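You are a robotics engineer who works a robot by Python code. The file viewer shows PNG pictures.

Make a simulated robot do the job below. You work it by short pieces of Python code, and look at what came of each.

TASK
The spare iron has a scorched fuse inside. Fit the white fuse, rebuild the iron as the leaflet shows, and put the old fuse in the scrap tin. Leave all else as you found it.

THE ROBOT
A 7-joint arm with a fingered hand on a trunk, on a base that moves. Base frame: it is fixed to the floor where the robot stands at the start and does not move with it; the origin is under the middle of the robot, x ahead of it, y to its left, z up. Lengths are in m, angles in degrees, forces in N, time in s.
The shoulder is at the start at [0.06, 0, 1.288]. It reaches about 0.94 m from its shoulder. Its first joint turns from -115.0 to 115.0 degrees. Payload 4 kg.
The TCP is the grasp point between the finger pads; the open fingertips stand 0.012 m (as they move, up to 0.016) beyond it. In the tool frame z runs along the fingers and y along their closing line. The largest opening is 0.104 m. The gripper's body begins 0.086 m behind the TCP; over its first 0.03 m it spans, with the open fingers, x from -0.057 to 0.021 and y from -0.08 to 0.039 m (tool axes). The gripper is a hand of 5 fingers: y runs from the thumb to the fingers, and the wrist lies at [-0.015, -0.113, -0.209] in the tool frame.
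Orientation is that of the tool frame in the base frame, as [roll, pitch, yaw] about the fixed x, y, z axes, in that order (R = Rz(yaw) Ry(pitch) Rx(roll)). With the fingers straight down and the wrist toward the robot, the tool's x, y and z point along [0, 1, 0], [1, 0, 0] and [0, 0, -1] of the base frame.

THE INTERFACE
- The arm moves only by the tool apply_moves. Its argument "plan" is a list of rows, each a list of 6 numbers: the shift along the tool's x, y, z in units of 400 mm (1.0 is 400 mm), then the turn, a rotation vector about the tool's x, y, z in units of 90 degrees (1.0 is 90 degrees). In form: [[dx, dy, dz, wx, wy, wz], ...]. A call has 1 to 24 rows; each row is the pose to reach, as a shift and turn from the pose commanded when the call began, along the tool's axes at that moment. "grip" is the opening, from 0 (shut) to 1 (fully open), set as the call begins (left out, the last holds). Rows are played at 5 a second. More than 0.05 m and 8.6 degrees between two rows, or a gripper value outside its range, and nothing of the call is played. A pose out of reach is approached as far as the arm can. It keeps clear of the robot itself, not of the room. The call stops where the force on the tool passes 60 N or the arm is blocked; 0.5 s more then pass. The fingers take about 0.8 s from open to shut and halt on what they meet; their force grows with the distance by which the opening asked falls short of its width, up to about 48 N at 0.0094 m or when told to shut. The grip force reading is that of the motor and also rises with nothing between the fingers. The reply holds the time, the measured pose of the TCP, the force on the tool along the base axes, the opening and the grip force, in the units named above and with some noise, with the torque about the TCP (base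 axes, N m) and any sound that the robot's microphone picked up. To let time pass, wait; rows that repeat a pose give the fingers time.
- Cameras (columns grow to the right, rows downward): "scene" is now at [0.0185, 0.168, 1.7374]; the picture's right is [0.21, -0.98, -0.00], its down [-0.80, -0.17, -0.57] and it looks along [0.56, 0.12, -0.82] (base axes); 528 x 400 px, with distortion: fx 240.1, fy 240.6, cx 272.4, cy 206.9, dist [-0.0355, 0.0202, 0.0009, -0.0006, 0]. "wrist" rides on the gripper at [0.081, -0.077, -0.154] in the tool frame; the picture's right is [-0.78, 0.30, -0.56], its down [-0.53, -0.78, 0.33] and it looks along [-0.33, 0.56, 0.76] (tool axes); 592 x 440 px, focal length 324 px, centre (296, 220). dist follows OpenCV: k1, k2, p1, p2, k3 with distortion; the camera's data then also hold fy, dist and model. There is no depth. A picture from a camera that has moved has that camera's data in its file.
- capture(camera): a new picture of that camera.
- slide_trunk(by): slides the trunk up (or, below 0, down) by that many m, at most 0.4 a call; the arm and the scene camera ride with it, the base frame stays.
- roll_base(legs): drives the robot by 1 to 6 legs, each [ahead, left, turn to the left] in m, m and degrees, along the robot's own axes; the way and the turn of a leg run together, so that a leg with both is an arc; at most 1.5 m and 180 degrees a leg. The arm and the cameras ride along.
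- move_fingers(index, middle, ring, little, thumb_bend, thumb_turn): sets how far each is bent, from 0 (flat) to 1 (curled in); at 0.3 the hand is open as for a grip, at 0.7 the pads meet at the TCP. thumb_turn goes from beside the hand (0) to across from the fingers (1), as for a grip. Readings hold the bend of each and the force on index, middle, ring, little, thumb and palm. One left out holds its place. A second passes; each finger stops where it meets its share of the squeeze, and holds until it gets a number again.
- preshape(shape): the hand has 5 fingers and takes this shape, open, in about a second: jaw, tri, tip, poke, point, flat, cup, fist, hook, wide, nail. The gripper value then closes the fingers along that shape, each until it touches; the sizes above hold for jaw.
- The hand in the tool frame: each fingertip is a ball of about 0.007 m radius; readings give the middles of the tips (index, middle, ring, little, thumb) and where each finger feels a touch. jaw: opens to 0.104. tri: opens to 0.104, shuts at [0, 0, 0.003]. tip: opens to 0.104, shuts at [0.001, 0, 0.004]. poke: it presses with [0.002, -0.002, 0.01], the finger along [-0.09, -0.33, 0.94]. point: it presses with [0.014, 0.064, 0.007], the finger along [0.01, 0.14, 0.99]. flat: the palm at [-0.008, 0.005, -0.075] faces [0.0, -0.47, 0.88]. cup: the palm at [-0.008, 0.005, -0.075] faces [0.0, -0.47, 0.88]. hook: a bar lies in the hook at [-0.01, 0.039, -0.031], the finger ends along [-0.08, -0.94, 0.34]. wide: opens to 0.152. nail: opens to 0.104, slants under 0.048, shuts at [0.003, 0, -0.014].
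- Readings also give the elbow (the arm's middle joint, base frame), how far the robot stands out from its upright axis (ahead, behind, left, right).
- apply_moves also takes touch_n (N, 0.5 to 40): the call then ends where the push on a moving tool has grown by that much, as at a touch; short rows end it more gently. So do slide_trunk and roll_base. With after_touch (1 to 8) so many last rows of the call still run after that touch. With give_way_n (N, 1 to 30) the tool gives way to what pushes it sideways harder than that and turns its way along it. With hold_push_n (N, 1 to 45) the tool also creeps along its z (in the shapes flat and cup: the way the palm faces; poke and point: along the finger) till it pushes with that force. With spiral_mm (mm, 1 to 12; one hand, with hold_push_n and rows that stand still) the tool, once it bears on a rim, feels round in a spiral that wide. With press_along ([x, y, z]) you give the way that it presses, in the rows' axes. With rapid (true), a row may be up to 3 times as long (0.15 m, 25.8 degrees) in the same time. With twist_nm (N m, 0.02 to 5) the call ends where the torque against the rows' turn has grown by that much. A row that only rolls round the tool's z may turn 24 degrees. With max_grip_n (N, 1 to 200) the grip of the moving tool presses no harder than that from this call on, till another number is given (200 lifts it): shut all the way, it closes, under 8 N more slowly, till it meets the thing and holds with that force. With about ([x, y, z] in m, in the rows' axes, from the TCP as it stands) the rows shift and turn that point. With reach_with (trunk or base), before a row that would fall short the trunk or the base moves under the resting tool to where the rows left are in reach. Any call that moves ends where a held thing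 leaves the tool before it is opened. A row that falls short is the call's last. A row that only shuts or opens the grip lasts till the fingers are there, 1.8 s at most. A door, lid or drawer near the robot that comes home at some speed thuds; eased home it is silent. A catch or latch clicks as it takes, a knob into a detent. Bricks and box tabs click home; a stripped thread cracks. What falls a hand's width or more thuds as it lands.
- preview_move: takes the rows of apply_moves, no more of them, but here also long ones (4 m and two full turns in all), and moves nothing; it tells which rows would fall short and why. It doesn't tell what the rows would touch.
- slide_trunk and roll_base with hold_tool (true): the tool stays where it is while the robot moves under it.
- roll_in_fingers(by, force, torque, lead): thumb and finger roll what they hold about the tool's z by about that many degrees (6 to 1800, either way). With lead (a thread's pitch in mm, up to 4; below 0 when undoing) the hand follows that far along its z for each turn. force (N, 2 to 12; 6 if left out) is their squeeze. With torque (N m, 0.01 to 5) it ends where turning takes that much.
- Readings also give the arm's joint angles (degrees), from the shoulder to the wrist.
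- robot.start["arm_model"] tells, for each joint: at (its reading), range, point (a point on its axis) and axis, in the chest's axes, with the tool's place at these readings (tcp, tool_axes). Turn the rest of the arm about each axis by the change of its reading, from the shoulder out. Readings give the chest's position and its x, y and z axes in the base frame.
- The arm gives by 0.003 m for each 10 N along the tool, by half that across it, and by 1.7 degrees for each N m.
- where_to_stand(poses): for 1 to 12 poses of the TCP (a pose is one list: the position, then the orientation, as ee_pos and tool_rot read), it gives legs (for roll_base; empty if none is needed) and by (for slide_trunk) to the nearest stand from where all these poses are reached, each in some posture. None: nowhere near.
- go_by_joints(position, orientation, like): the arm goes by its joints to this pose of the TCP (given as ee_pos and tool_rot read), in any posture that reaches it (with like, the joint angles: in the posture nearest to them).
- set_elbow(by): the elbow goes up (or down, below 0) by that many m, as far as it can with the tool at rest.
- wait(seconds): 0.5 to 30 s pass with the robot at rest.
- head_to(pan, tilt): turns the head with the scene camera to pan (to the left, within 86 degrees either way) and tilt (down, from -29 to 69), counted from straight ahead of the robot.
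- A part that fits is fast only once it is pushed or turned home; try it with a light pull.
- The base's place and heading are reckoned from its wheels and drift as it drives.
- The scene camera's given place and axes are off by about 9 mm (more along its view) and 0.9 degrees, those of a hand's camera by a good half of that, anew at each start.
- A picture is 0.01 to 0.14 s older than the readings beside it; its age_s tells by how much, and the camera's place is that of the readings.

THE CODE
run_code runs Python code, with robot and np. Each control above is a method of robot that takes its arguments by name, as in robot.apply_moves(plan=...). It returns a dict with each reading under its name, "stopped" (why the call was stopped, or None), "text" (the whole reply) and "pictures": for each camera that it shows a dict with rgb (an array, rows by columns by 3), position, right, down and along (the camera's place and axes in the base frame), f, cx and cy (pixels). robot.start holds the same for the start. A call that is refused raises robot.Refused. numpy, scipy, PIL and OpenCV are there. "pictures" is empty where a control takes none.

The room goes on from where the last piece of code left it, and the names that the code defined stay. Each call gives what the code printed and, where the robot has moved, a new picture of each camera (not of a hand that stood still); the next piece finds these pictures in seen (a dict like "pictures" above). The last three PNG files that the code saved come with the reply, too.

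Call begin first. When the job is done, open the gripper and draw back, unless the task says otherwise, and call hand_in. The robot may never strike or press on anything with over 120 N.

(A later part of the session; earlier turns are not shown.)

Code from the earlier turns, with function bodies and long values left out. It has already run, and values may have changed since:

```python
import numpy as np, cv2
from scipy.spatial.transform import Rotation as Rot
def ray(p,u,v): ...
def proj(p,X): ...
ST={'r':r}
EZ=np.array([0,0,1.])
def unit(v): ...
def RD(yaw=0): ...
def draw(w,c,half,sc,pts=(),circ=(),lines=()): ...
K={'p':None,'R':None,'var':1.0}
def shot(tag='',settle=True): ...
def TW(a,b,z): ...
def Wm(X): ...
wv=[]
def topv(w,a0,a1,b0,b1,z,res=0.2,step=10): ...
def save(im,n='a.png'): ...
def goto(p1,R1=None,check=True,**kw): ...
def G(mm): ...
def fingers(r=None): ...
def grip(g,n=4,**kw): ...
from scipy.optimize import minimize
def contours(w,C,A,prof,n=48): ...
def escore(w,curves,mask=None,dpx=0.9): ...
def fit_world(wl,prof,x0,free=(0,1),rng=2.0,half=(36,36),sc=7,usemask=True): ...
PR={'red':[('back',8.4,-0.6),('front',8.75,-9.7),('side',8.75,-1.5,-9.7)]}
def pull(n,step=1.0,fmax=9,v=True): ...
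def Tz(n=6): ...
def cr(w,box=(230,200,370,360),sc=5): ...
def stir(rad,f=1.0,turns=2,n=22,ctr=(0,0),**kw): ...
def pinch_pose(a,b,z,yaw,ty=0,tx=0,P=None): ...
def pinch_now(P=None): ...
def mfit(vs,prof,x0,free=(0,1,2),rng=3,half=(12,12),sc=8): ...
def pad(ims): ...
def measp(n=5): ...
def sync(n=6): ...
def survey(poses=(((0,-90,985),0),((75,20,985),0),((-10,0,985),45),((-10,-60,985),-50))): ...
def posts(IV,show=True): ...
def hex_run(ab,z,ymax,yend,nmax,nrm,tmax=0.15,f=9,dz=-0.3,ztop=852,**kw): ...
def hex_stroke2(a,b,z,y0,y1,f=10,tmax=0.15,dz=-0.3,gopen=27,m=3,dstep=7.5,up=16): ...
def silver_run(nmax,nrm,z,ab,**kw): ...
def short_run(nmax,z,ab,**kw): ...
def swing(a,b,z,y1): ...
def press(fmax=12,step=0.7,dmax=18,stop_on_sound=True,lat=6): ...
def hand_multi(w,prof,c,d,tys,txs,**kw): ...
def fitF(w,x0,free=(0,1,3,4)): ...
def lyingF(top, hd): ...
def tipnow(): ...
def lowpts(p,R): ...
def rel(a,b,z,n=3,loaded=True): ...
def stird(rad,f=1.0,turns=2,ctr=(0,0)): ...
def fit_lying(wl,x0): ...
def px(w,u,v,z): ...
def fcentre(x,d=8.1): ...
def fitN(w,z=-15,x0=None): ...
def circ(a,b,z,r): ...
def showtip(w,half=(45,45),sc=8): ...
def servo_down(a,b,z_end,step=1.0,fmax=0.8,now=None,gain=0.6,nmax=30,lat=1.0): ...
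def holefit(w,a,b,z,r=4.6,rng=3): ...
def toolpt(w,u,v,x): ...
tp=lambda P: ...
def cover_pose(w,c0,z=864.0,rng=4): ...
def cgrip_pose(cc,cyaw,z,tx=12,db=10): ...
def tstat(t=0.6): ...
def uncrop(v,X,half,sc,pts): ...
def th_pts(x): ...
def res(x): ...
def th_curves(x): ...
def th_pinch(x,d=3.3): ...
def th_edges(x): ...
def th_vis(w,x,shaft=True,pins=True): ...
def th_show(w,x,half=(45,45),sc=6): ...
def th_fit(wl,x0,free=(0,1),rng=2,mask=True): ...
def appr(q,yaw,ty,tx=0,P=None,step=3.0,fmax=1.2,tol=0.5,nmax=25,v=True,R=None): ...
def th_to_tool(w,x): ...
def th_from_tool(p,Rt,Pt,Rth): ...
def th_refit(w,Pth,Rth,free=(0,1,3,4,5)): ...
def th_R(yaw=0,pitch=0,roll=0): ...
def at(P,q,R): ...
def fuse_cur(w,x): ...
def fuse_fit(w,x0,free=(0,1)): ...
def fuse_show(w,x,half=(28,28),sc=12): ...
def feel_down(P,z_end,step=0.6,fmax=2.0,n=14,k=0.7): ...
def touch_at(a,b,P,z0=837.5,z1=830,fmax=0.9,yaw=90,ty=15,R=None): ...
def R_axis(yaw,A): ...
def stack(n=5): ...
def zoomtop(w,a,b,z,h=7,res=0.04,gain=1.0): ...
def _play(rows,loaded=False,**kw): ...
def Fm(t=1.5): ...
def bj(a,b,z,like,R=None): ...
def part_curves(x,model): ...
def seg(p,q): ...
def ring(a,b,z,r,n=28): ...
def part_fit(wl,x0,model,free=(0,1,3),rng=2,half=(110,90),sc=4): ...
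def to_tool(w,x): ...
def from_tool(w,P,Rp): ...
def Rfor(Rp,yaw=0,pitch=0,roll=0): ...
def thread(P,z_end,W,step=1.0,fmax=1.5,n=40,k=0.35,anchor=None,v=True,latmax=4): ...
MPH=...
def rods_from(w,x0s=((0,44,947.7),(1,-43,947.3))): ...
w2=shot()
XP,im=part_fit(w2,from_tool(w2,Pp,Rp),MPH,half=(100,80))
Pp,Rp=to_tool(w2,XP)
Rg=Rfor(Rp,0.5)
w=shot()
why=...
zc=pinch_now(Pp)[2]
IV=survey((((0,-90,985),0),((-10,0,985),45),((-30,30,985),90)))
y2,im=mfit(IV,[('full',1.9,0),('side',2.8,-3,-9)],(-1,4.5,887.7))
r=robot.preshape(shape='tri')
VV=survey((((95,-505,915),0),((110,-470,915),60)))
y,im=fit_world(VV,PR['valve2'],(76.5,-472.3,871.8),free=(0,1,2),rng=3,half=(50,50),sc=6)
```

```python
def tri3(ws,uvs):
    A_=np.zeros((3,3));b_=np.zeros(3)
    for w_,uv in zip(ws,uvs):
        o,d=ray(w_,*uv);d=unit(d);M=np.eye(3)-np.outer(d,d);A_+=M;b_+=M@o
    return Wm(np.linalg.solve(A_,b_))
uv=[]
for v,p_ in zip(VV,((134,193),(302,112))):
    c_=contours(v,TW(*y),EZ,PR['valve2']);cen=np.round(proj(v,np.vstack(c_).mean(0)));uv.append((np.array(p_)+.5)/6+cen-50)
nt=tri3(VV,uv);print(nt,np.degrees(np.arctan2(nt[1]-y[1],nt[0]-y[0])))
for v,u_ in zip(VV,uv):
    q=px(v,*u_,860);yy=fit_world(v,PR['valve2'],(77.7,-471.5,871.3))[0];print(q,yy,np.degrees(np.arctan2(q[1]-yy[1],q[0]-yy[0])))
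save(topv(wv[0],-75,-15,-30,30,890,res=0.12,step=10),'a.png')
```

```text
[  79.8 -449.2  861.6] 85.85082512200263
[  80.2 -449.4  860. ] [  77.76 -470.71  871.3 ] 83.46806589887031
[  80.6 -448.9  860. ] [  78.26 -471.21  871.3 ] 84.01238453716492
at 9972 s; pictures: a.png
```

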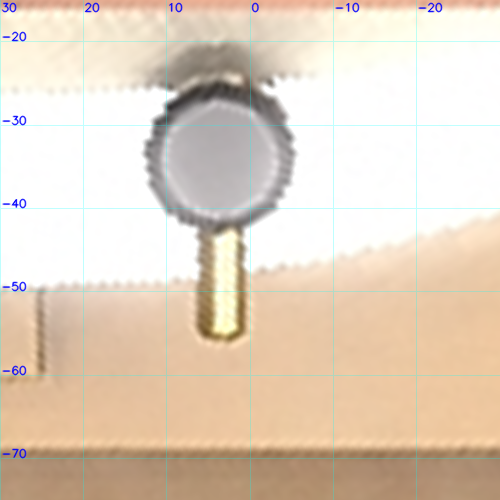

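```python
PV=np.array([0,1.3,3.6])
goto(*pinch_pose(77.8,-471,890,-5.5,P=PV),v=False,step=0.015);sync(4);w=shot()
y,im=fit_world(w,PR['valve2'],(77.8,-471,871.3),half=(50,50),sc=6);print(y)
why=appr((y[0],y[1],862.3),-5.5,0,P=PV,step=5,tol=0.45);assert why=='there'
w=shot();y,im=fit_world(w,PR['valve2'],(y[0],y[1],871.3),half=(50,50),sc=6);print(y,pinch_now(PV));save(im,'a.png')
grip(G(0),n=8,max_grip_n=12);fingers();print(Fm(0.6),Tz())
pull(4,3,3);sync(3)
goto(K['p']+EZ*0.05,None,v=False,step=0.006,touch_n=3);print(ST['r']['stopped']);sync(3);fingers()
w=shot();save(cr(w,(200,200,360,360),5),'b.png')
```

```text
[  78.46 -472.15  871.3 ]
  appr there [  78.3 -471.7  883.7][ 0.5  0.2 -0.4] [  78.8 -472.1  879.9][-0.2 -0.   0. ] [  78.1 -471.7  874.5][ 0.2 -0.4 -0.2] [  77.8 -471.8  870.9][0.3 0.3 0.2] [  78.5 -471.9  864.8][-0.1  0.5  0.1] [  78.5 -472.8  862.3][-0.1  0.  -0.2]
[  78.48 -472.62  871.3 ] [  78.5 -472.8  862.3]
  tips [[9.0, 13.5, 4.8], [-9.5, 10.9, 2.9], [-0.4, -13.2, 2.1]] w 0.0126 g 8.3 [3.3, 2.6, 0.1, 0.0, 7.3, 0.0] ['touch: [[0.0046, 0.0084, 0.004], [-0.0053, 0.0068, 0.0025], -, -, [0.0016, -0.0079, 0.0029]]']
[-0.87 -0.32  0.19] [-0.002 -0.003 -0.02 ]
  pull 868.9:(-0.8,-0.5,-1.1)w11.2 871.9:(-0.9,-0.8,-1.4)w11.1 874.9:(-0.6,-0.1,-0.8)w10.3 877.9:(-0.4,-0.5,-0.9)w10.3
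None
  tips [[8.8, 13.5, 2.7], [-9.7, 10.5, 3.8], [-0.1, -12.0, 3.1]] w 0.011 g 11.9 [6.9, 4.2, 0.0, 0.0, 10.4, 0.0] ['touch: [[0.0053, 0.0093, 0.0025], [-0.005, 0.0093, 0.004], -, -, [0.0012, -0.0066, 0.0025]]']
at 10011 s; pictures: scene, wrist, a.png, b.png
```

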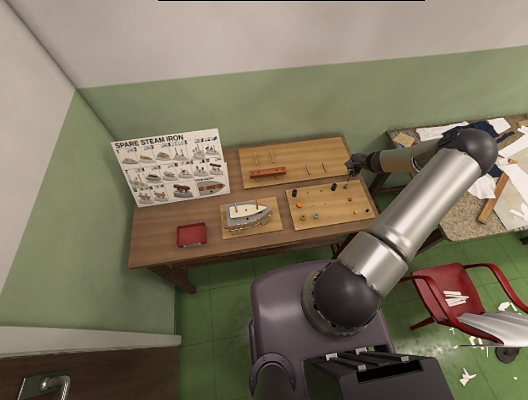

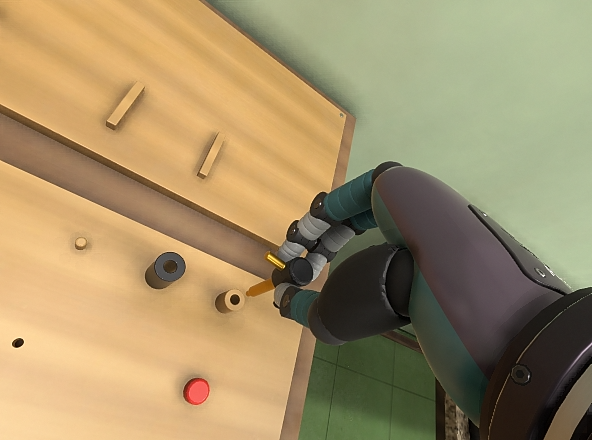

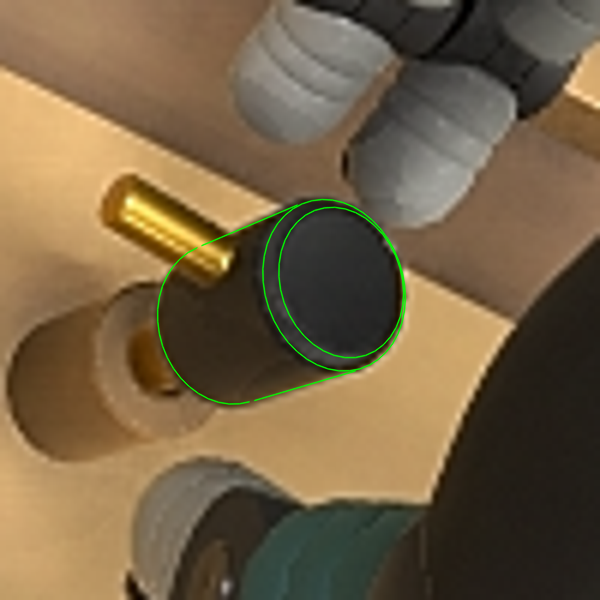

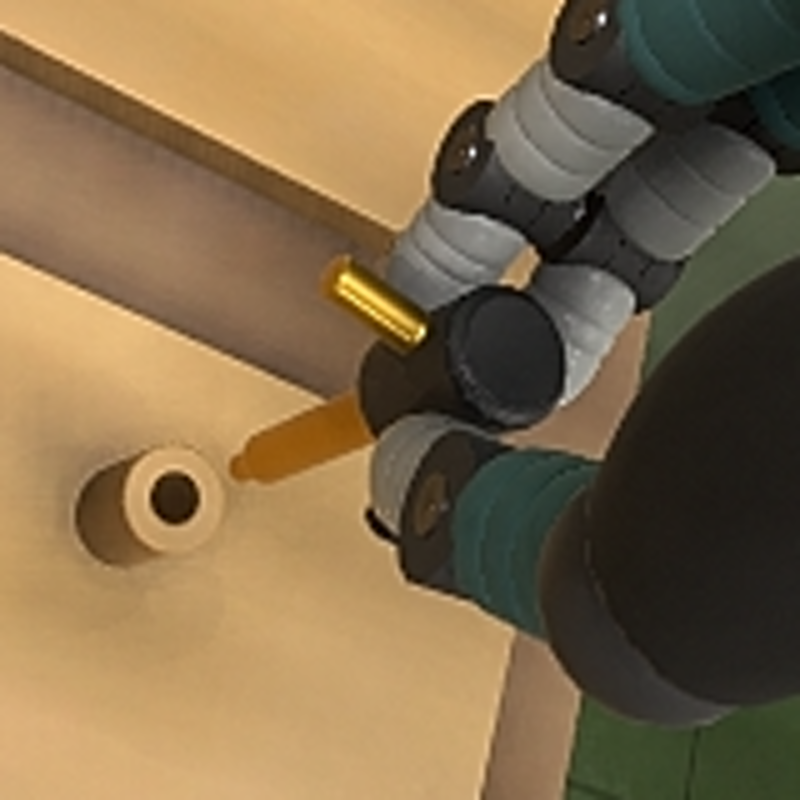

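```python
goto(TW(60,-400,1040),RD(20),v=False,step=0.025)
goto(TW(-60,-120,1040),RD(90),v=False,step=0.025);print(ST['r']['joint angles'])
goto(TW(-70,-110,960),RD(90),v=False,step=0.02);sync(4);fingers();w=shot()
PRV=[('full',7.6,0),('back',8.7,-1.2),('side',3.8,-34,-63),('front',3.8,-64),('side',2.4,-67.5,-70),('front',2.1,-71)]
def axis_cur(w,x,prof):
    A=w['tR']@Rot.from_rotvec([x[4],x[3],0],degrees=True).apply([0,0,-1]);C=w['tp']+w['tR']@np.array(x[:3])/1000
    return contours(w,C,A,prof),C,A
def valve_fit(w,x0,rng=5):
    x=np.array(x0,float)
    S1=lambda x:escore(w,axis_cur(w,x,PRV[:2])[0]);S=lambda x:escore(w,axis_cur(w,x,PRV)[0])
    best=max((S1(x+[dx,dy,0,0,0]),dx,dy) for dx in np.arange(-1.5,1.6,.5) for dy in np.arange(-1.5,1.6,.5));x[:2]+=best[1:]
    best=max((S(x+[0,0,0,dx,dy]),dx,dy) for dx in np.arange(-rng,rng+.1,.5) for dy in np.arange(-rng,rng+.1,.5));x[3:]+=best[1:]
    fr=[0,1,3,4]
    def f(v): y=x.copy();y[fr]=v;return -S(y)
    o=minimize(f,x[fr],method='Nelder-Mead',options=dict(initial_simplex=np.vstack([x[fr],x[fr]+np.eye(4)*.4]),xatol=0.02,fatol=0.01));x[fr]=o.x
    c_,C,A=axis_cur(w,x,PRV)
    return x,draw(w,proj(w,C-A*0.03),(48,32),12,lines=[(proj(w,Q),(0,255,255)) for Q in c_])
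XV,im=valve_fit(w,(0,2,-5.4,0,0));print(XV.round(2));save(im,'a.png')
```

```text
[43.6, 54.7, 42.4, 109.3, 4.1, 34.7, -107.4]
  tips [[9.6, 11.9, 2.7], [-8.8, 10.9, 3.3], [-0.1, -12.0, 3.1]] w 0.0112 g 11.8 [6.9, 5.3, 0.1, 0.1, 10.1, 0.0] ['touch: [[0.0057, 0.0092, 0.0032], [-0.0051, 0.0075, 0.0039], -, -, [0.0013, -0.0068, 0.0044]]']
[-0.21  2.93 -5.4   0.38  2.12]
at 10021 s; pictures: scene, wrist, a.png
```

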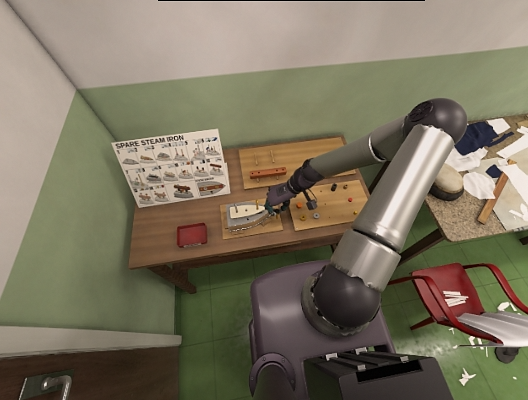

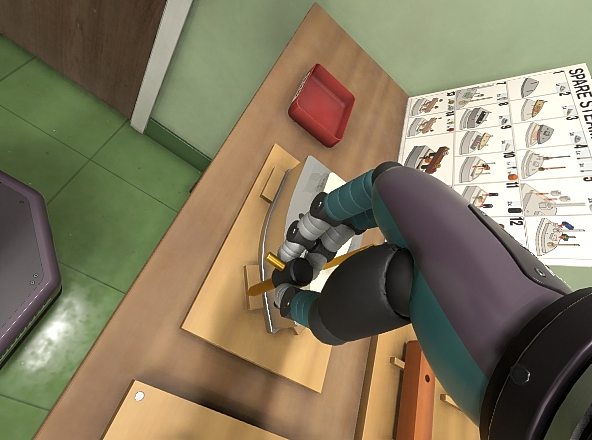

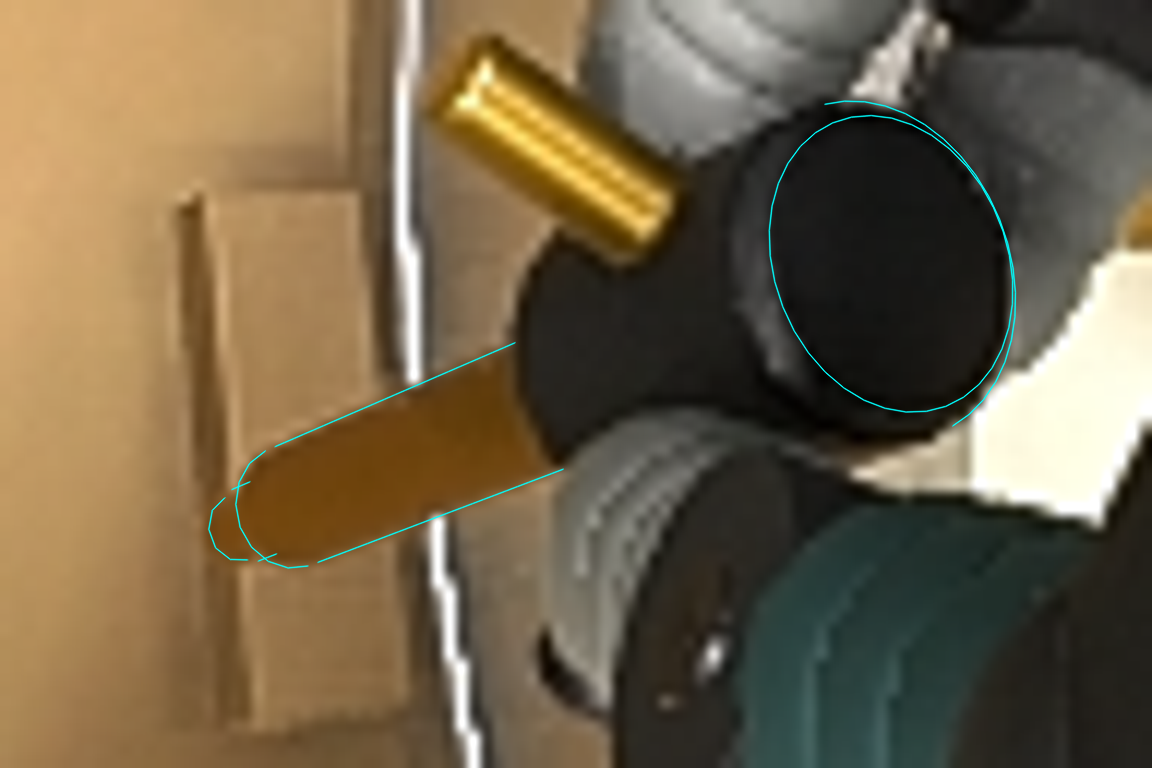

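```python
def valve_now(w,x):
    A=Rot.from_rotvec([x[4],x[3],0],degrees=True).apply([0,0,-1]);return x[:3]-72*A,A
VT,Av=valve_now(w,XV);Rv=R_axis(90.5,Av)
goto(*at(VT,(-70,3,893),Rv),v=False,step=0.015,touch_n=3);print(ST['r']['stopped'])
goto(*at(VT,(-45,4.5,875),Rv),v=False,step=0.008,touch_n=3);print(ST['r']['stopped']);sync(4)
w=shot();XV,im=valve_fit(w,XV,rng=2);VT,Av=valve_now(w,XV);Rv=R_axis(90.5,Av);print(XV.round(2))
y,im2=fit_world(w,[('full',4.6,0)],(-34.5,4.7,862),usemask=False,half=(30,30),sc=10);print(y,pinch_now(VT));save(im,'a.png');save(im2,'b.png')
```

```text
None
None
[-0.11  3.08 -5.4   0.2   2.56]
[-34.62   3.66 862.  ] [-43.6   5.4 875.6]
at 10030 s; pictures: scene, wrist, a.png, b.png
```

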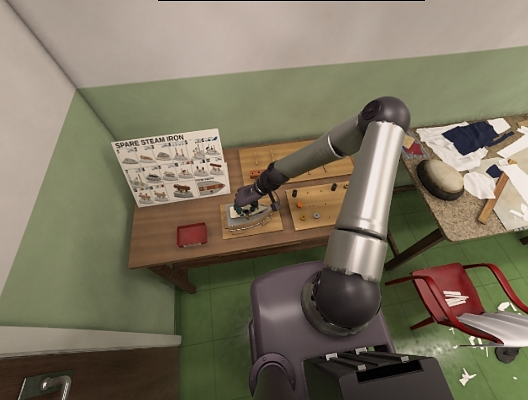

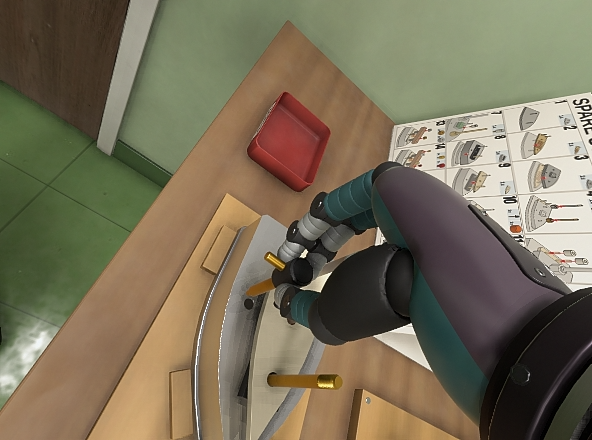

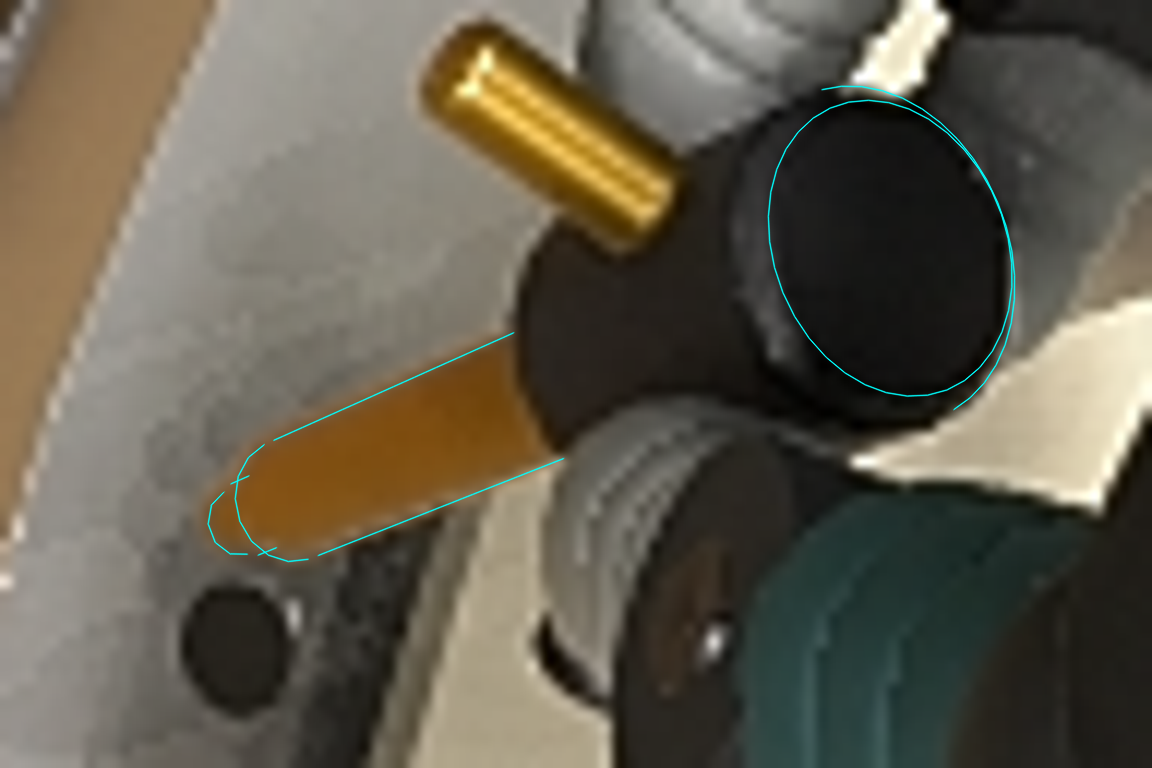

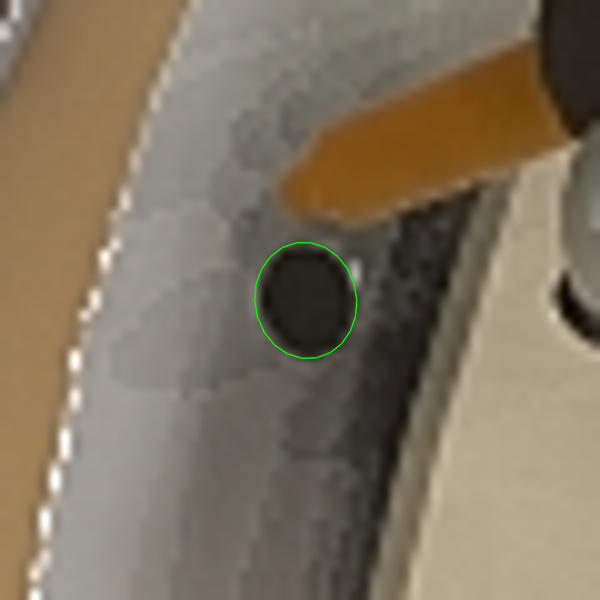

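```python
why=appr((-34.6,3.9,866),0,0,P=VT,R=Rv,step=5,tol=0.45)
why=thread(VT,850,0.3,step=1.5,anchor=(-34.6,3.9),fmax=1.2,k=0.6);fingers()
if why=='end': why=thread(VT,828,0.3,step=1.6,anchor=(-34.5,4.1),fmax=1.5,k=0.6);fingers()
w=shot();save(cr(w,(220,220,340,330),7),'a.png')
```

```text
appr there [-42.3   4.3 872. ][-0.   0.  -0.3] [-37.4   4.  868.8][-0.2 -0.2 -0.7] [-34.5   3.7 865.3][ 0.1 -0.4 -0.5]
  force 
   [-34.1   4.1 864.6][ 0.1  0.1 -0.4]
   [-34.9   3.3 863. ][-0.1  0.  -0.2]
   [-34.2   3.9 861.1][ 0.  -0.2 -0.1]
   [-35.    3.4 860.5][ 0.  -0.2 -0. ]
   [-33.4   4.6 858. ][ 0.4  0.3 -0.2]
   [-34.4   3.7 856.3][ 0.2 -0.1 -0. ]
   [-34.6   3.9 854.5][0.2 0.4 0.2]
   [-34.9   3.4 853.8][-0.2 -0.1 -0.2]
   [-34.8   4.9 852.1][ 0.  -0.   0.1]
   [-35.    4.5 851.8][0.2 0.4 1.3]
  tips [[9.1, 11.5, 4.3], [-8.4, 9.7, 2.7], [1.6, -13.1, 2.8]] w 0.0107 g 11.9 [7.6, 5.5, 0.0, 0.1, 9.7, 0.0] ['touch: [[0.006, 0.0095, 0.0021], [-0.0052, 0.0062, 0.005], -, -, [0.0007, -0.0074, 0.0028]]']
at 10097 s; pictures: scene, wrist, a.png
```

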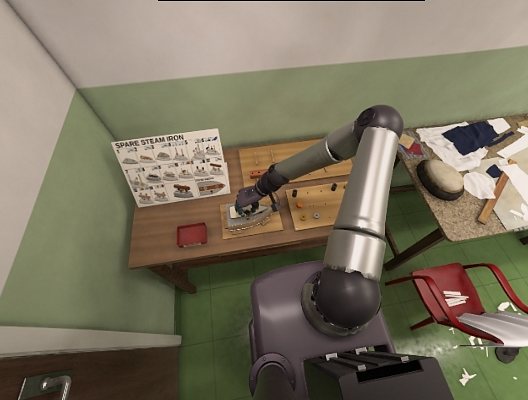

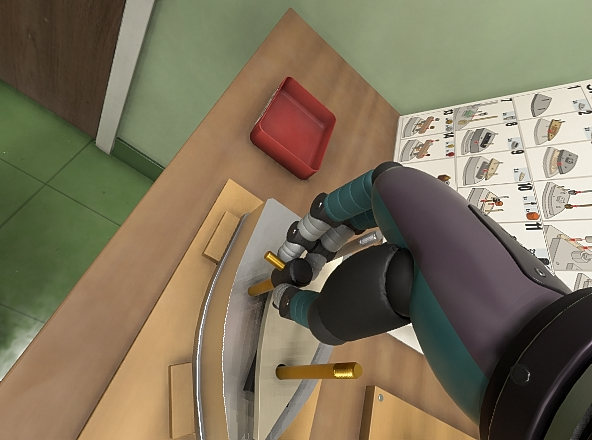

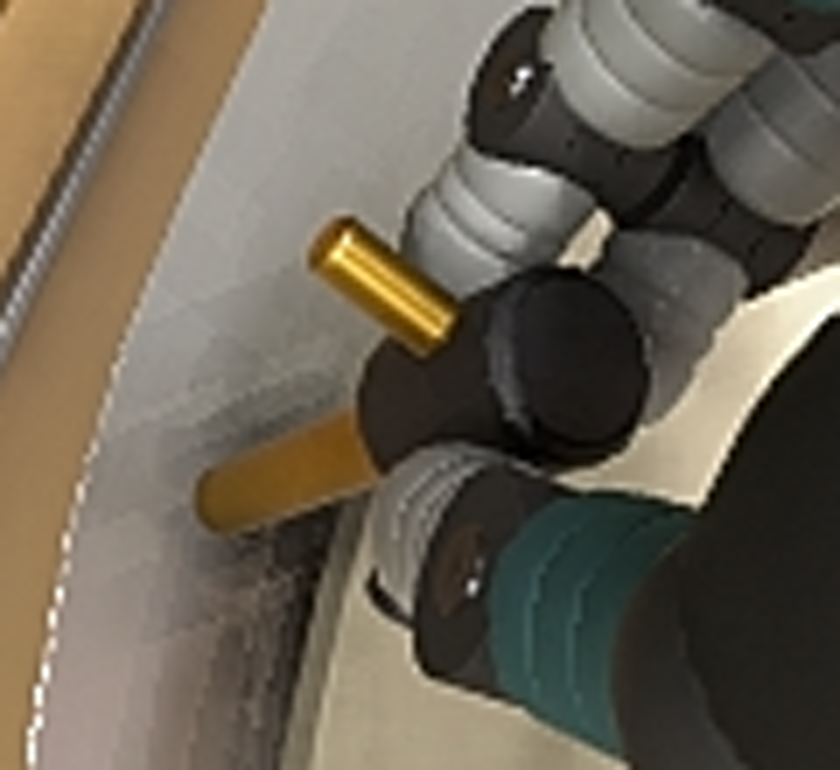

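```python
def stirP(P,rad,f,turns=2,ctr=(0,0)):
    d=[float(x) for x in K['R'].T@(-EZ)]
    r=stir(rad,f,turns,ctr=ctr,press_along=d);sync(4);t=pinch_now(P);print('  ->',t,Fm(0.6));return t,r
t,r=stirP(VT,1.0,1.0,2,ctr=(0.4,-0.3));fingers()
w=shot();save(cr(w,(220,220,340,330),7),'a.png')
```

```text
stir None [-34.8  -0.  918.5] [-0.4, 0.0, 1.4] []
  -> [-34.8   3.  852. ] [-0.17 -0.05  1.53]
  tips [[8.4, 12.4, 3.6], [-8.8, 8.9, 4.0], [0.1, -12.3, 3.0]] w 0.0108 g 11.6 [7.9, 7.5, 0.0, 0.1, 9.7, 0.0] ['touch: [[0.005, 0.0091, 0.0035], [-0.0057, 0.0085, 0.0051], -, -, [0.0009, -0.0065, 0.0031]]']
at 10105 s; pictures: scene, wrist, a.png
```

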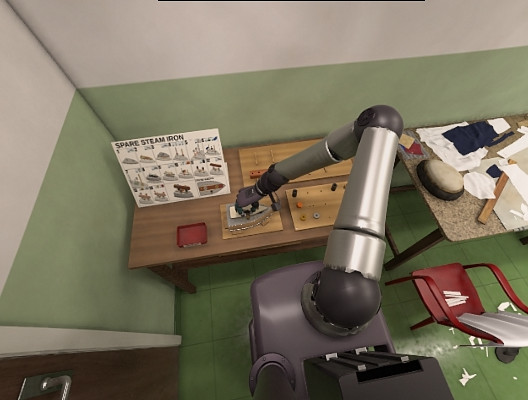

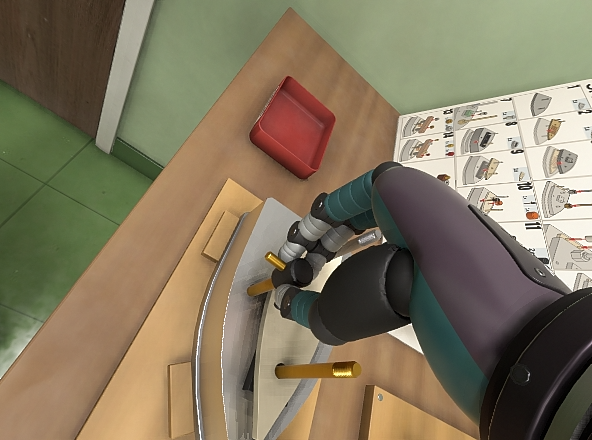

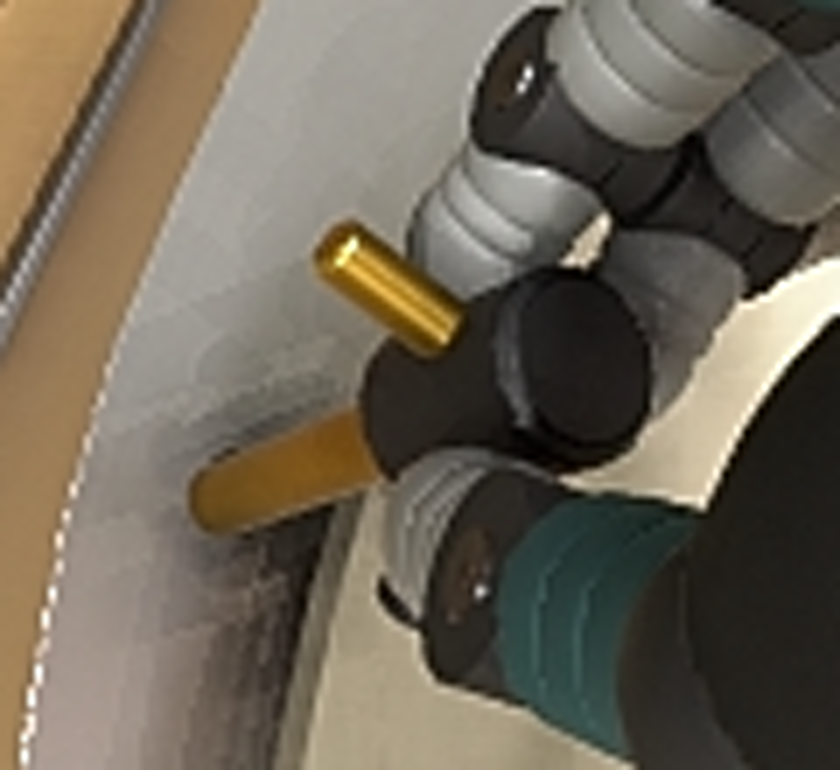

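```python
print(Fm(1),Tz(),ST['r']['finger forces'])
rel(0,0,4);sync(4);print(pinch_now(VT),Fm(0.5))
w=stack(3);c0=proj(w,TW(-34.6,3.9,863))
save(np.hstack([draw(w,c0,(18,18),18,lines=[(proj(w,circ(-34.6,3.9,862,4.4)),(0,255,0))]),(255*(draw(w,c0,(18,18),18)/255.)**0.6).astype(np.uint8)]),'a.png')
XV2,im=valve_fit(w,XV,rng=3);print(XV2.round(2),Wm(w['tp']+w['tR']@(XV2[:3]-63*valve_now(w,XV2)[1])/1000));save(im,'b.png')
```

```text
[0.14 0.11 1.54] [ 0.01   0.007 -0.002] [8.2, 7.2, 0.1, 0.0, 10.0, 0.0]
[-34.9   3.7 853.9] [-0.39 -0.16 -0.53]
[-0.25  2.46 -5.4   0.41  2.14] [-35.    3.5 862.9]
at 10114 s; pictures: scene, wrist, a.png, b.png
```

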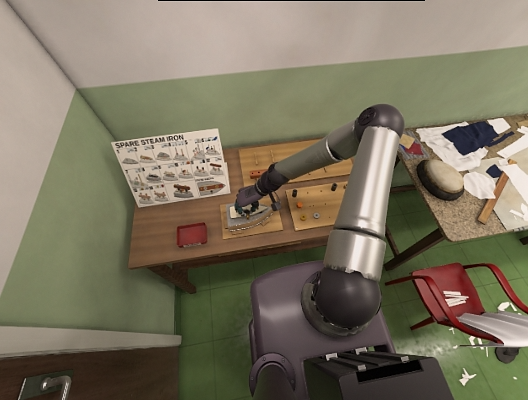

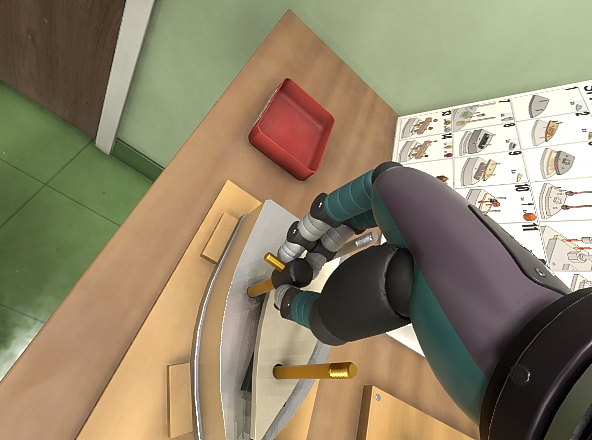

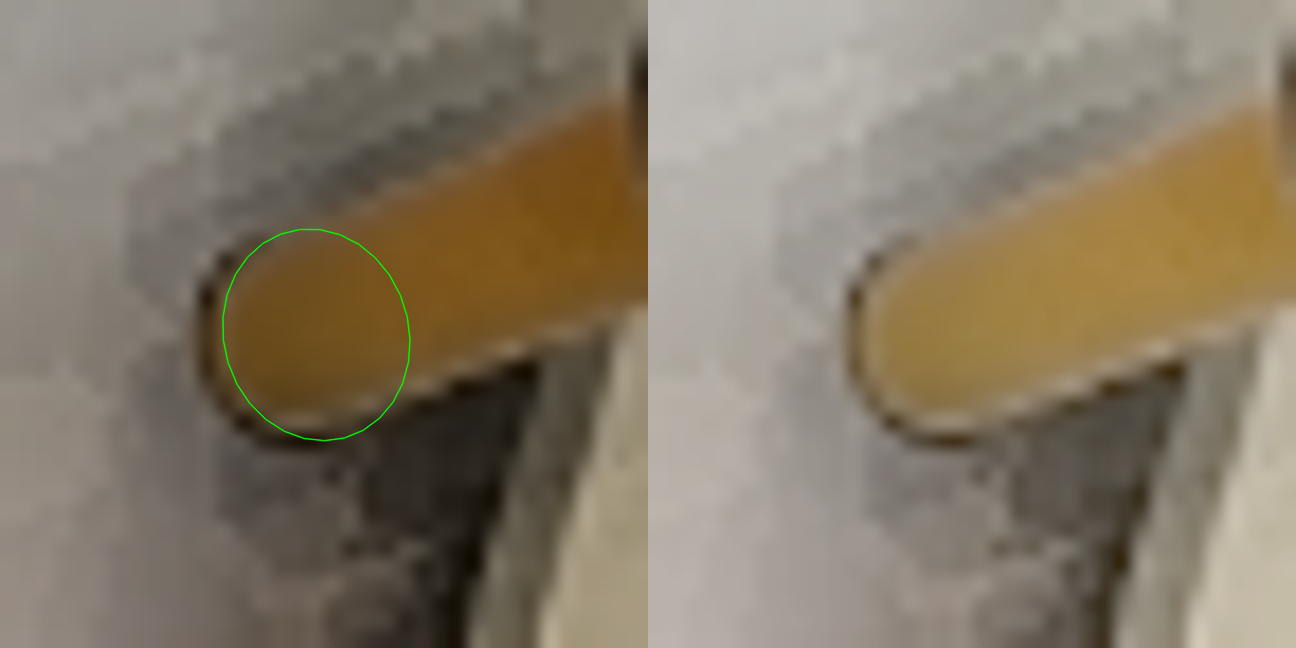

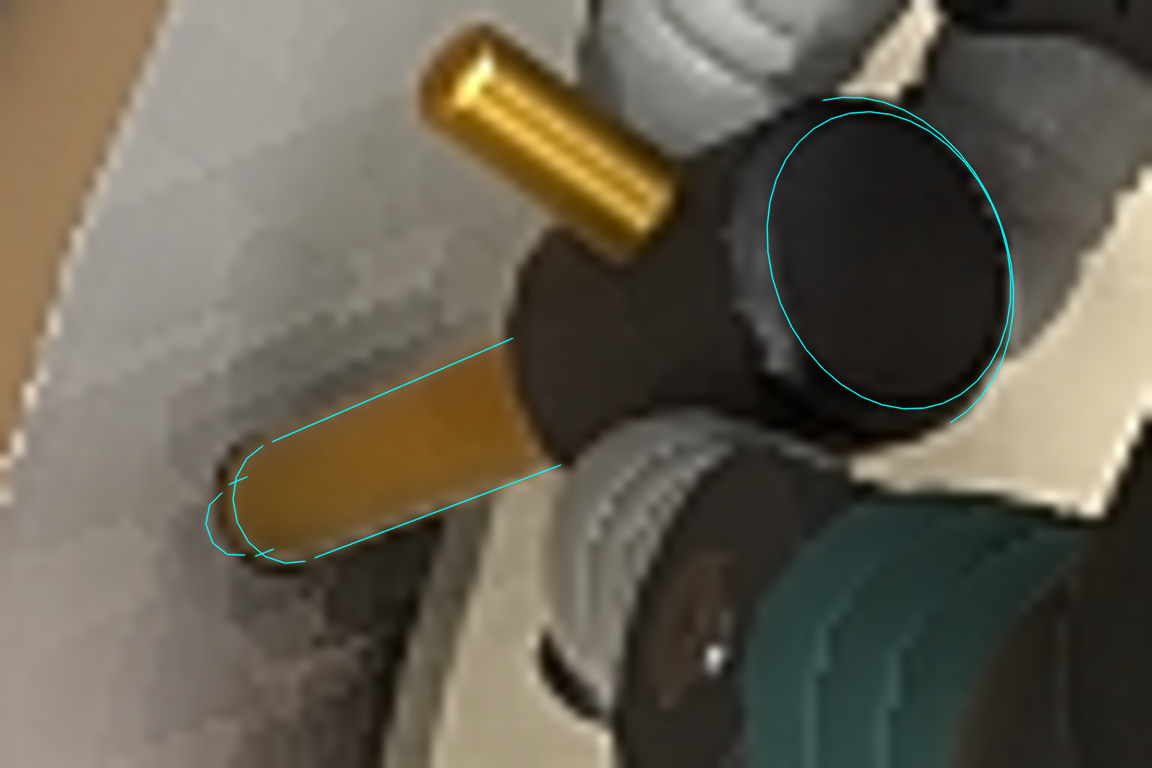

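```python
grip(G(0),n=3,max_grip_n=16)
def pecks(P,targets,z_up,z_in,W=0.3,f=1.0):
    for a,b in targets:
        for i in range(3):
            t=pinch_now(P);e=np.array([a,b,z_up])-t
            if np.hypot(*e[:2])<0.35 and e[2]<0.4: break
            if e[2]>0.5: rel(0,0,e[2])
            rel(*(e[:2]*0.8),0);sync(3)
        for i in range(8):
            rel(0,0,-0.9);F=Fm(0.5);sync(2);t=pinch_now(P)
            if F[2]+W>f or t[2]<z_in: break
        sync(3);t=pinch_now(P);print('  peck',(a,b),t,F)
        if t[2]<z_in+0.3 and F[2]+W<f+1: return True
        rel(0,0,2.2);sync(3)
    return False
ok=pecks(VT,[(-35.2,3.3),(-35.6,3.9),(-34.6,3.0),(-35.6,2.7),(-34.4,4.2),(-35.0,2.4),(-36.1,3.3),(-33.9,3.5)],853.6,850.0);print(ok);fingers()
```

```text
peck (-35.2, 3.3) [-34.4   3.9 851.2] [0.6  0.64 1.97]
  peck (-35.6, 3.9) [-36.2   2.9 851.3] [1.31 0.2  2.07]
  peck (-34.6, 3.0) [-34.    3.1 851.3] [-0.3   0.21  2.01]
  peck (-35.6, 2.7) [-36.3   3.5 851.7] [1.11 0.62 2.17]
  peck (-34.4, 4.2) [-35.1   4.3 851.3] [ 0.53 -0.25  1.42]
  peck (-35.0, 2.4) [-35.6   2.5 851.6] [0.02 0.57 3.34]
  peck (-36.1, 3.3) [-35.4   2.9 852.1] [1.06 0.66 2.37]
  peck (-33.9, 3.5) [-34.1   3.4 850.8] [ 0.23 -0.2   1.42]
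False
  tips [[8.9, 11.9, 2.9], [-9.5, 10.0, 1.8], [-0.2, -11.9, 3.2]] w 0.0103 g 16.1 [10.3, 6.5, 0.0, 0.0, 13.7, 0.0] ['touch: [[0.0063, 0.009, 0.003], [-0.0047, 0.0075, 0.0057], -, -, [0.0013, -0.0072, 0.0027]]']
at 10263 s; pictures: scene, wrist
```

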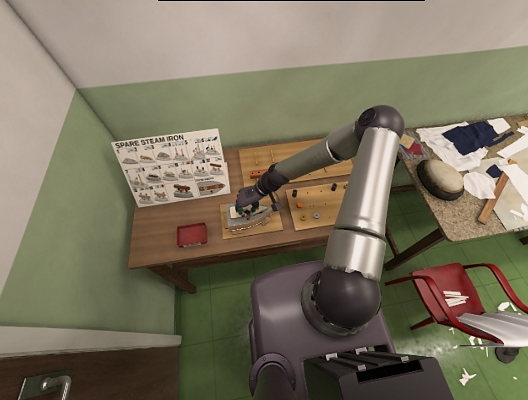

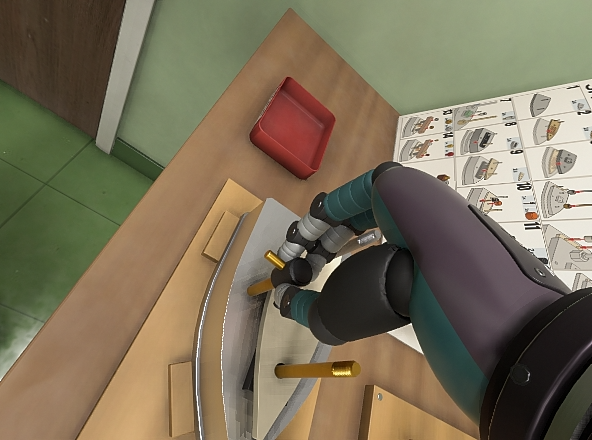

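```python
rel(0,0,6);rel(0,0,6);sync(3);print(pinch_now(VT),Fm(0.5))
t,F=touch_at(-42,4,VT,z0=864.5,z1=855,fmax=0.5,R=Rv)
rel(0,0,4);sync(4);w=stack(3);XV2,im=valve_fit(w,XV,rng=3);print(XV2.round(2),pinch_now(VT))
y,im2=fit_world(w,[('full',4.4,0)],(-34.5,3.9,t[2]),usemask=False,half=(22,22),sc=16);print(y);save(im2,'b.png')
```

```text
[-35.3   3.6 864.4] [-0.02 -0.44 -0.48]
touch [-42.3   5.1 859. ] [0.01 0.03 1.35] 
[ 0.27  3.59 -5.4   0.87  4.17] [-42.7   5.  862.5]
[-33.84   4.93 859.  ]
at 10298 s; pictures: scene, wrist, b.png
```

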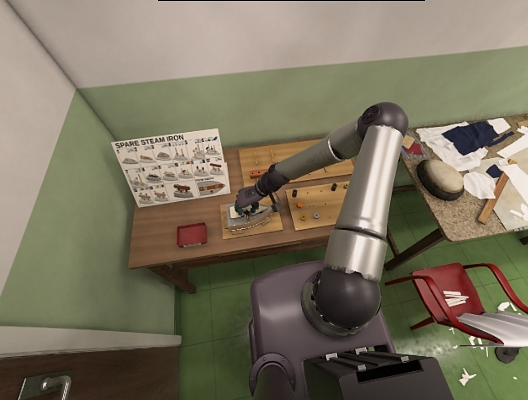

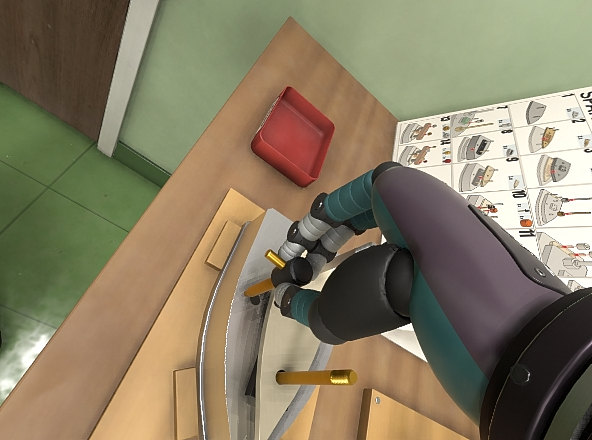

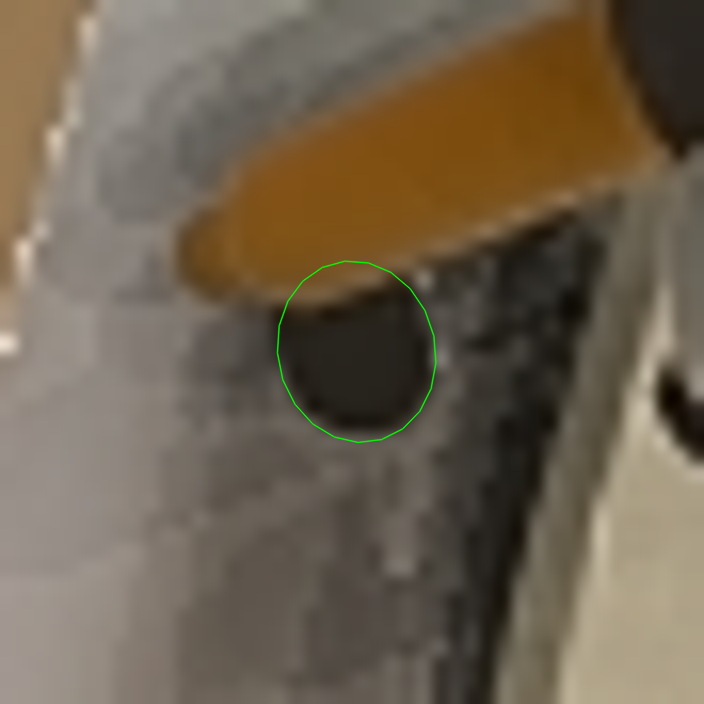

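```python
c_=np.round(proj(w,np.vstack(contours(w,TW(*y),EZ,[('full',4.4,0)])).mean(0)))
tipq=px(w,*((np.array([222,254])+.5)/16+c_-22),pinch_now(VT)[2]+0.6);holeq=px(w,*((np.array([354,346])+.5)/16+c_-22),859.2)
print(tipq,holeq,pinch_now(VT))
tg=holeq[:2]-(tipq[:2]-pinch_now(VT)[:2]);print(tg)
why=appr((tg[0],tg[1],861.5),0,0,P=VT,R=Rv,step=5,tol=0.5)
why=thread(VT,853.8,0.3,step=2.5,anchor=tg,fmax=1.2,k=0.6,v=False);print(why,pinch_now(VT))
ok=pecks(VT,[tuple((tg+d).round(1)) for d in np.array([(0,0),(0.5,0.4),(-0.5,0.5),(0.6,-0.4),(0,0.9),(-0.5,-0.4)])],853.0,849.8);print(ok);fingers()
```

```text
[-43.8   4.1 863.1] [-34.2   5.  859.2] [-42.7   5.  862.5]
[-33.1   5.9]
  appr there [-37.8   5.1 862.8][ 0.3  0.3 -0.2] [-33.1   5.7 861.1][-0.3  0.5 -0.2]
end [-32.8   6.  853.8]
  peck (np.float64(-33.1), np.float64(5.9)) [-32.5   5.7 851.5] [-0.    0.3   1.94]
  peck (np.float64(-32.6), np.float64(6.3)) [-33.1   5.7 849.1] [ 0.03  0.26 -0.08]
True
  tips [[8.2, 11.5, 4.5], [-9.0, 9.2, 3.9], [-0.2, -12.2, 3.4]] w 0.0099 g 16.1 [11.6, 7.6, 0.0, 0.0, 14.0, 0.0] ['touch: [[0.0063, 0.0095, 0.0027], [-0.0059, 0.007, 0.005], -, -, [0.0005, -0.0073, 0.003]]']
at 10359 s; pictures: scene, wrist
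```

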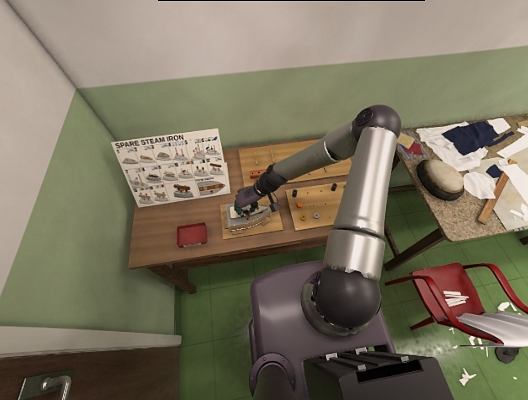

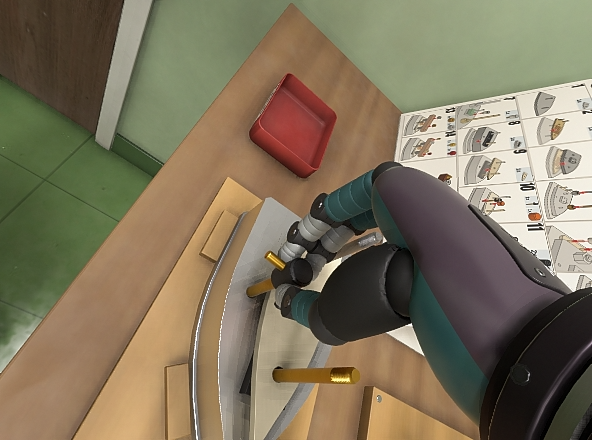

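```python
why=thread(VT,828,0.3,step=1.6,anchor=(-33.7,5.3),fmax=2.0,k=0.4);fingers()
w=shot();save(cr(w,(220,220,340,330),7),'a.png')
```

```text
force 
   [-33.4   5.9 848.1][-0.1  0.   0. ]
   [-33.9   5.3 846.4][-0.2  0.4  0.1]
   [-33.1   4.6 844.6][0.2 0.1 0.1]
   [-32.3   5.6 842.7][ 0.4 -0.3  0.1]
   [-33.3   5.5 842.4][0.7 0.  0.6]
   [-32.5   5.2 840. ][0.3 0.2 0. ]
   [-33.1   5.9 839.1][0.  0.6 0.4]
   [-33.2   5.1 837.3][0.7 0.3 0.1]
   [-33.6   5.6 835.5][ 0.5 -0.2  0.7]
   [-32.5   5.4 834.4][0.2 0.5 2.4]
  tips [[7.8, 12.1, 2.7], [-9.0, 9.2, 3.9], [0.5, -13.5, 2.9]] w 0.0099 g 16.0 [11.0, 7.9, 0.1, 0.1, 13.0, 0.0] ['touch: [[0.0061, 0.0091, 0.0038], [-0.005, 0.0071, 0.0052], -, -, [0.0007, -0.0084, 0.0035]]']
at 10418 s; pictures: scene, wrist, a.png
```

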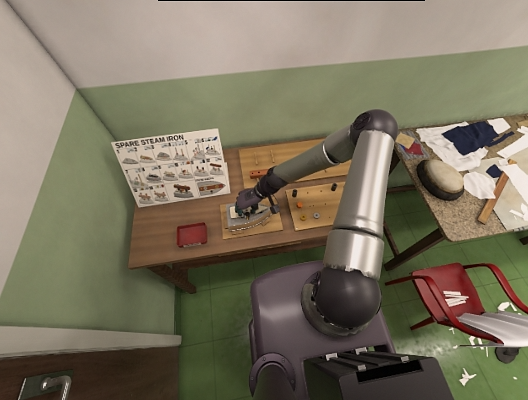

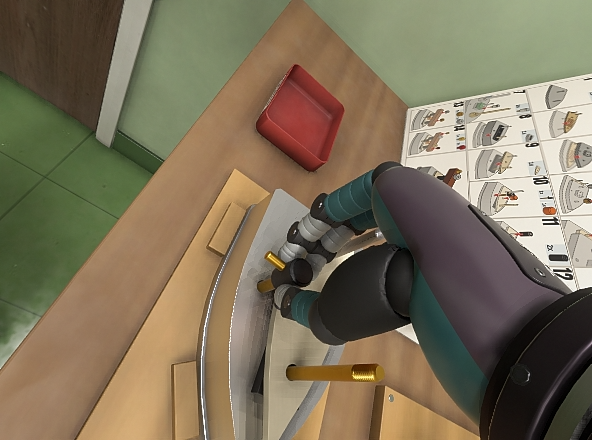

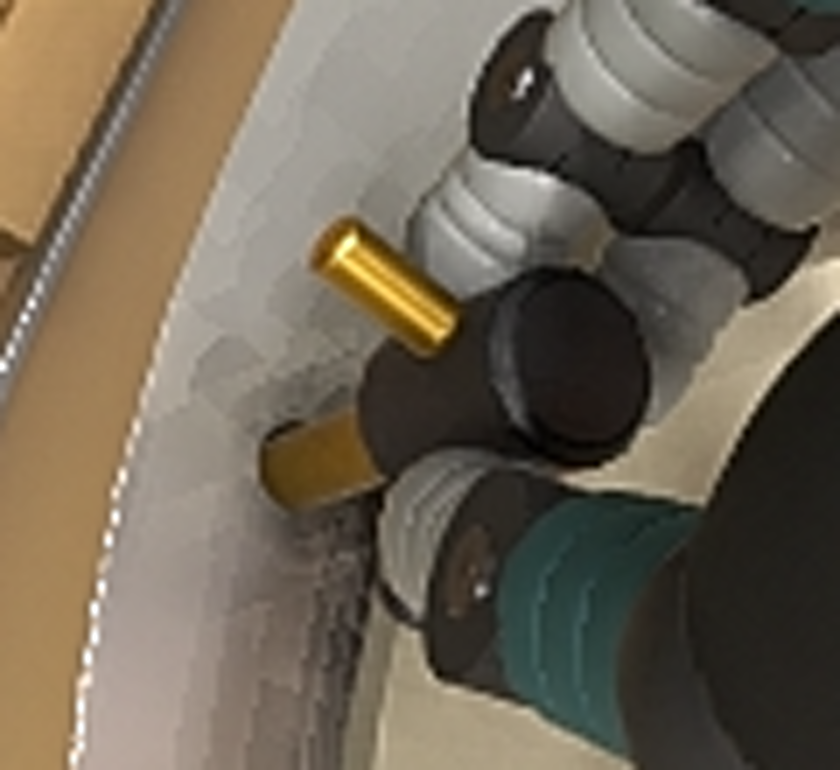

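```python
XV2,im=valve_fit(w,XV,rng=2);top=Wm(w['tp']+w['tR']@XV2[:3]/1000)
nz=px(w,220+331/7-.4,220+246/7-.4,top[2]-9.7);print(top,nz,np.degrees(np.arctan2(nz[1]-top[1],nz[0]-top[0])))
t,r=stirP(VT,0.9,4.0,2,ctr=(-0.6,0));fingers()
if t[2]>832.5: t,r=stirP(VT,1.5,3.0,2);fingers()
```

```text
[-33.    5.5 906.4] [-54.8   7.2 896.7] 175.5410044748543
  stir None [-33.6   3.  899.8] [-0.1, 0.6, 3.4] []
  -> [-33.3   5.1 833.3] [ 0.22 -0.02  2.4 ]
  tips [[7.8, 12.1, 2.7], [-9.0, 9.2, 3.9], [0.5, -13.5, 2.9]] w 0.0102 g 15.8 [11.5, 7.7, 0.0, 0.0, 13.5, 0.1] ['touch: [[0.0056, 0.0085, 0.0031], [-0.0053, 0.0074, 0.0048], -, -, [0.0003, -0.008, 0.0036]]']
  stir None [-33.7   3.2 899.6] [-0.7, -0.5, 2.6] []
  -> [-33.3   5.6 833.1] [ 0.48 -0.35  2.2 ]
  tips [[8.3, 11.8, 4.6], [-9.0, 9.2, 3.9], [0.1, -11.9, 2.7]] w 0.0099 g 15.8 [11.7, 6.7, 0.0, 0.1, 13.8, 0.1] ['touch: [[0.0053, 0.0096, 0.0033], [-0.0048, 0.0064, 0.005], -, -, [0.0008, -0.0065, 0.0039]]']
at 10433 s; pictures: scene, wrist
```

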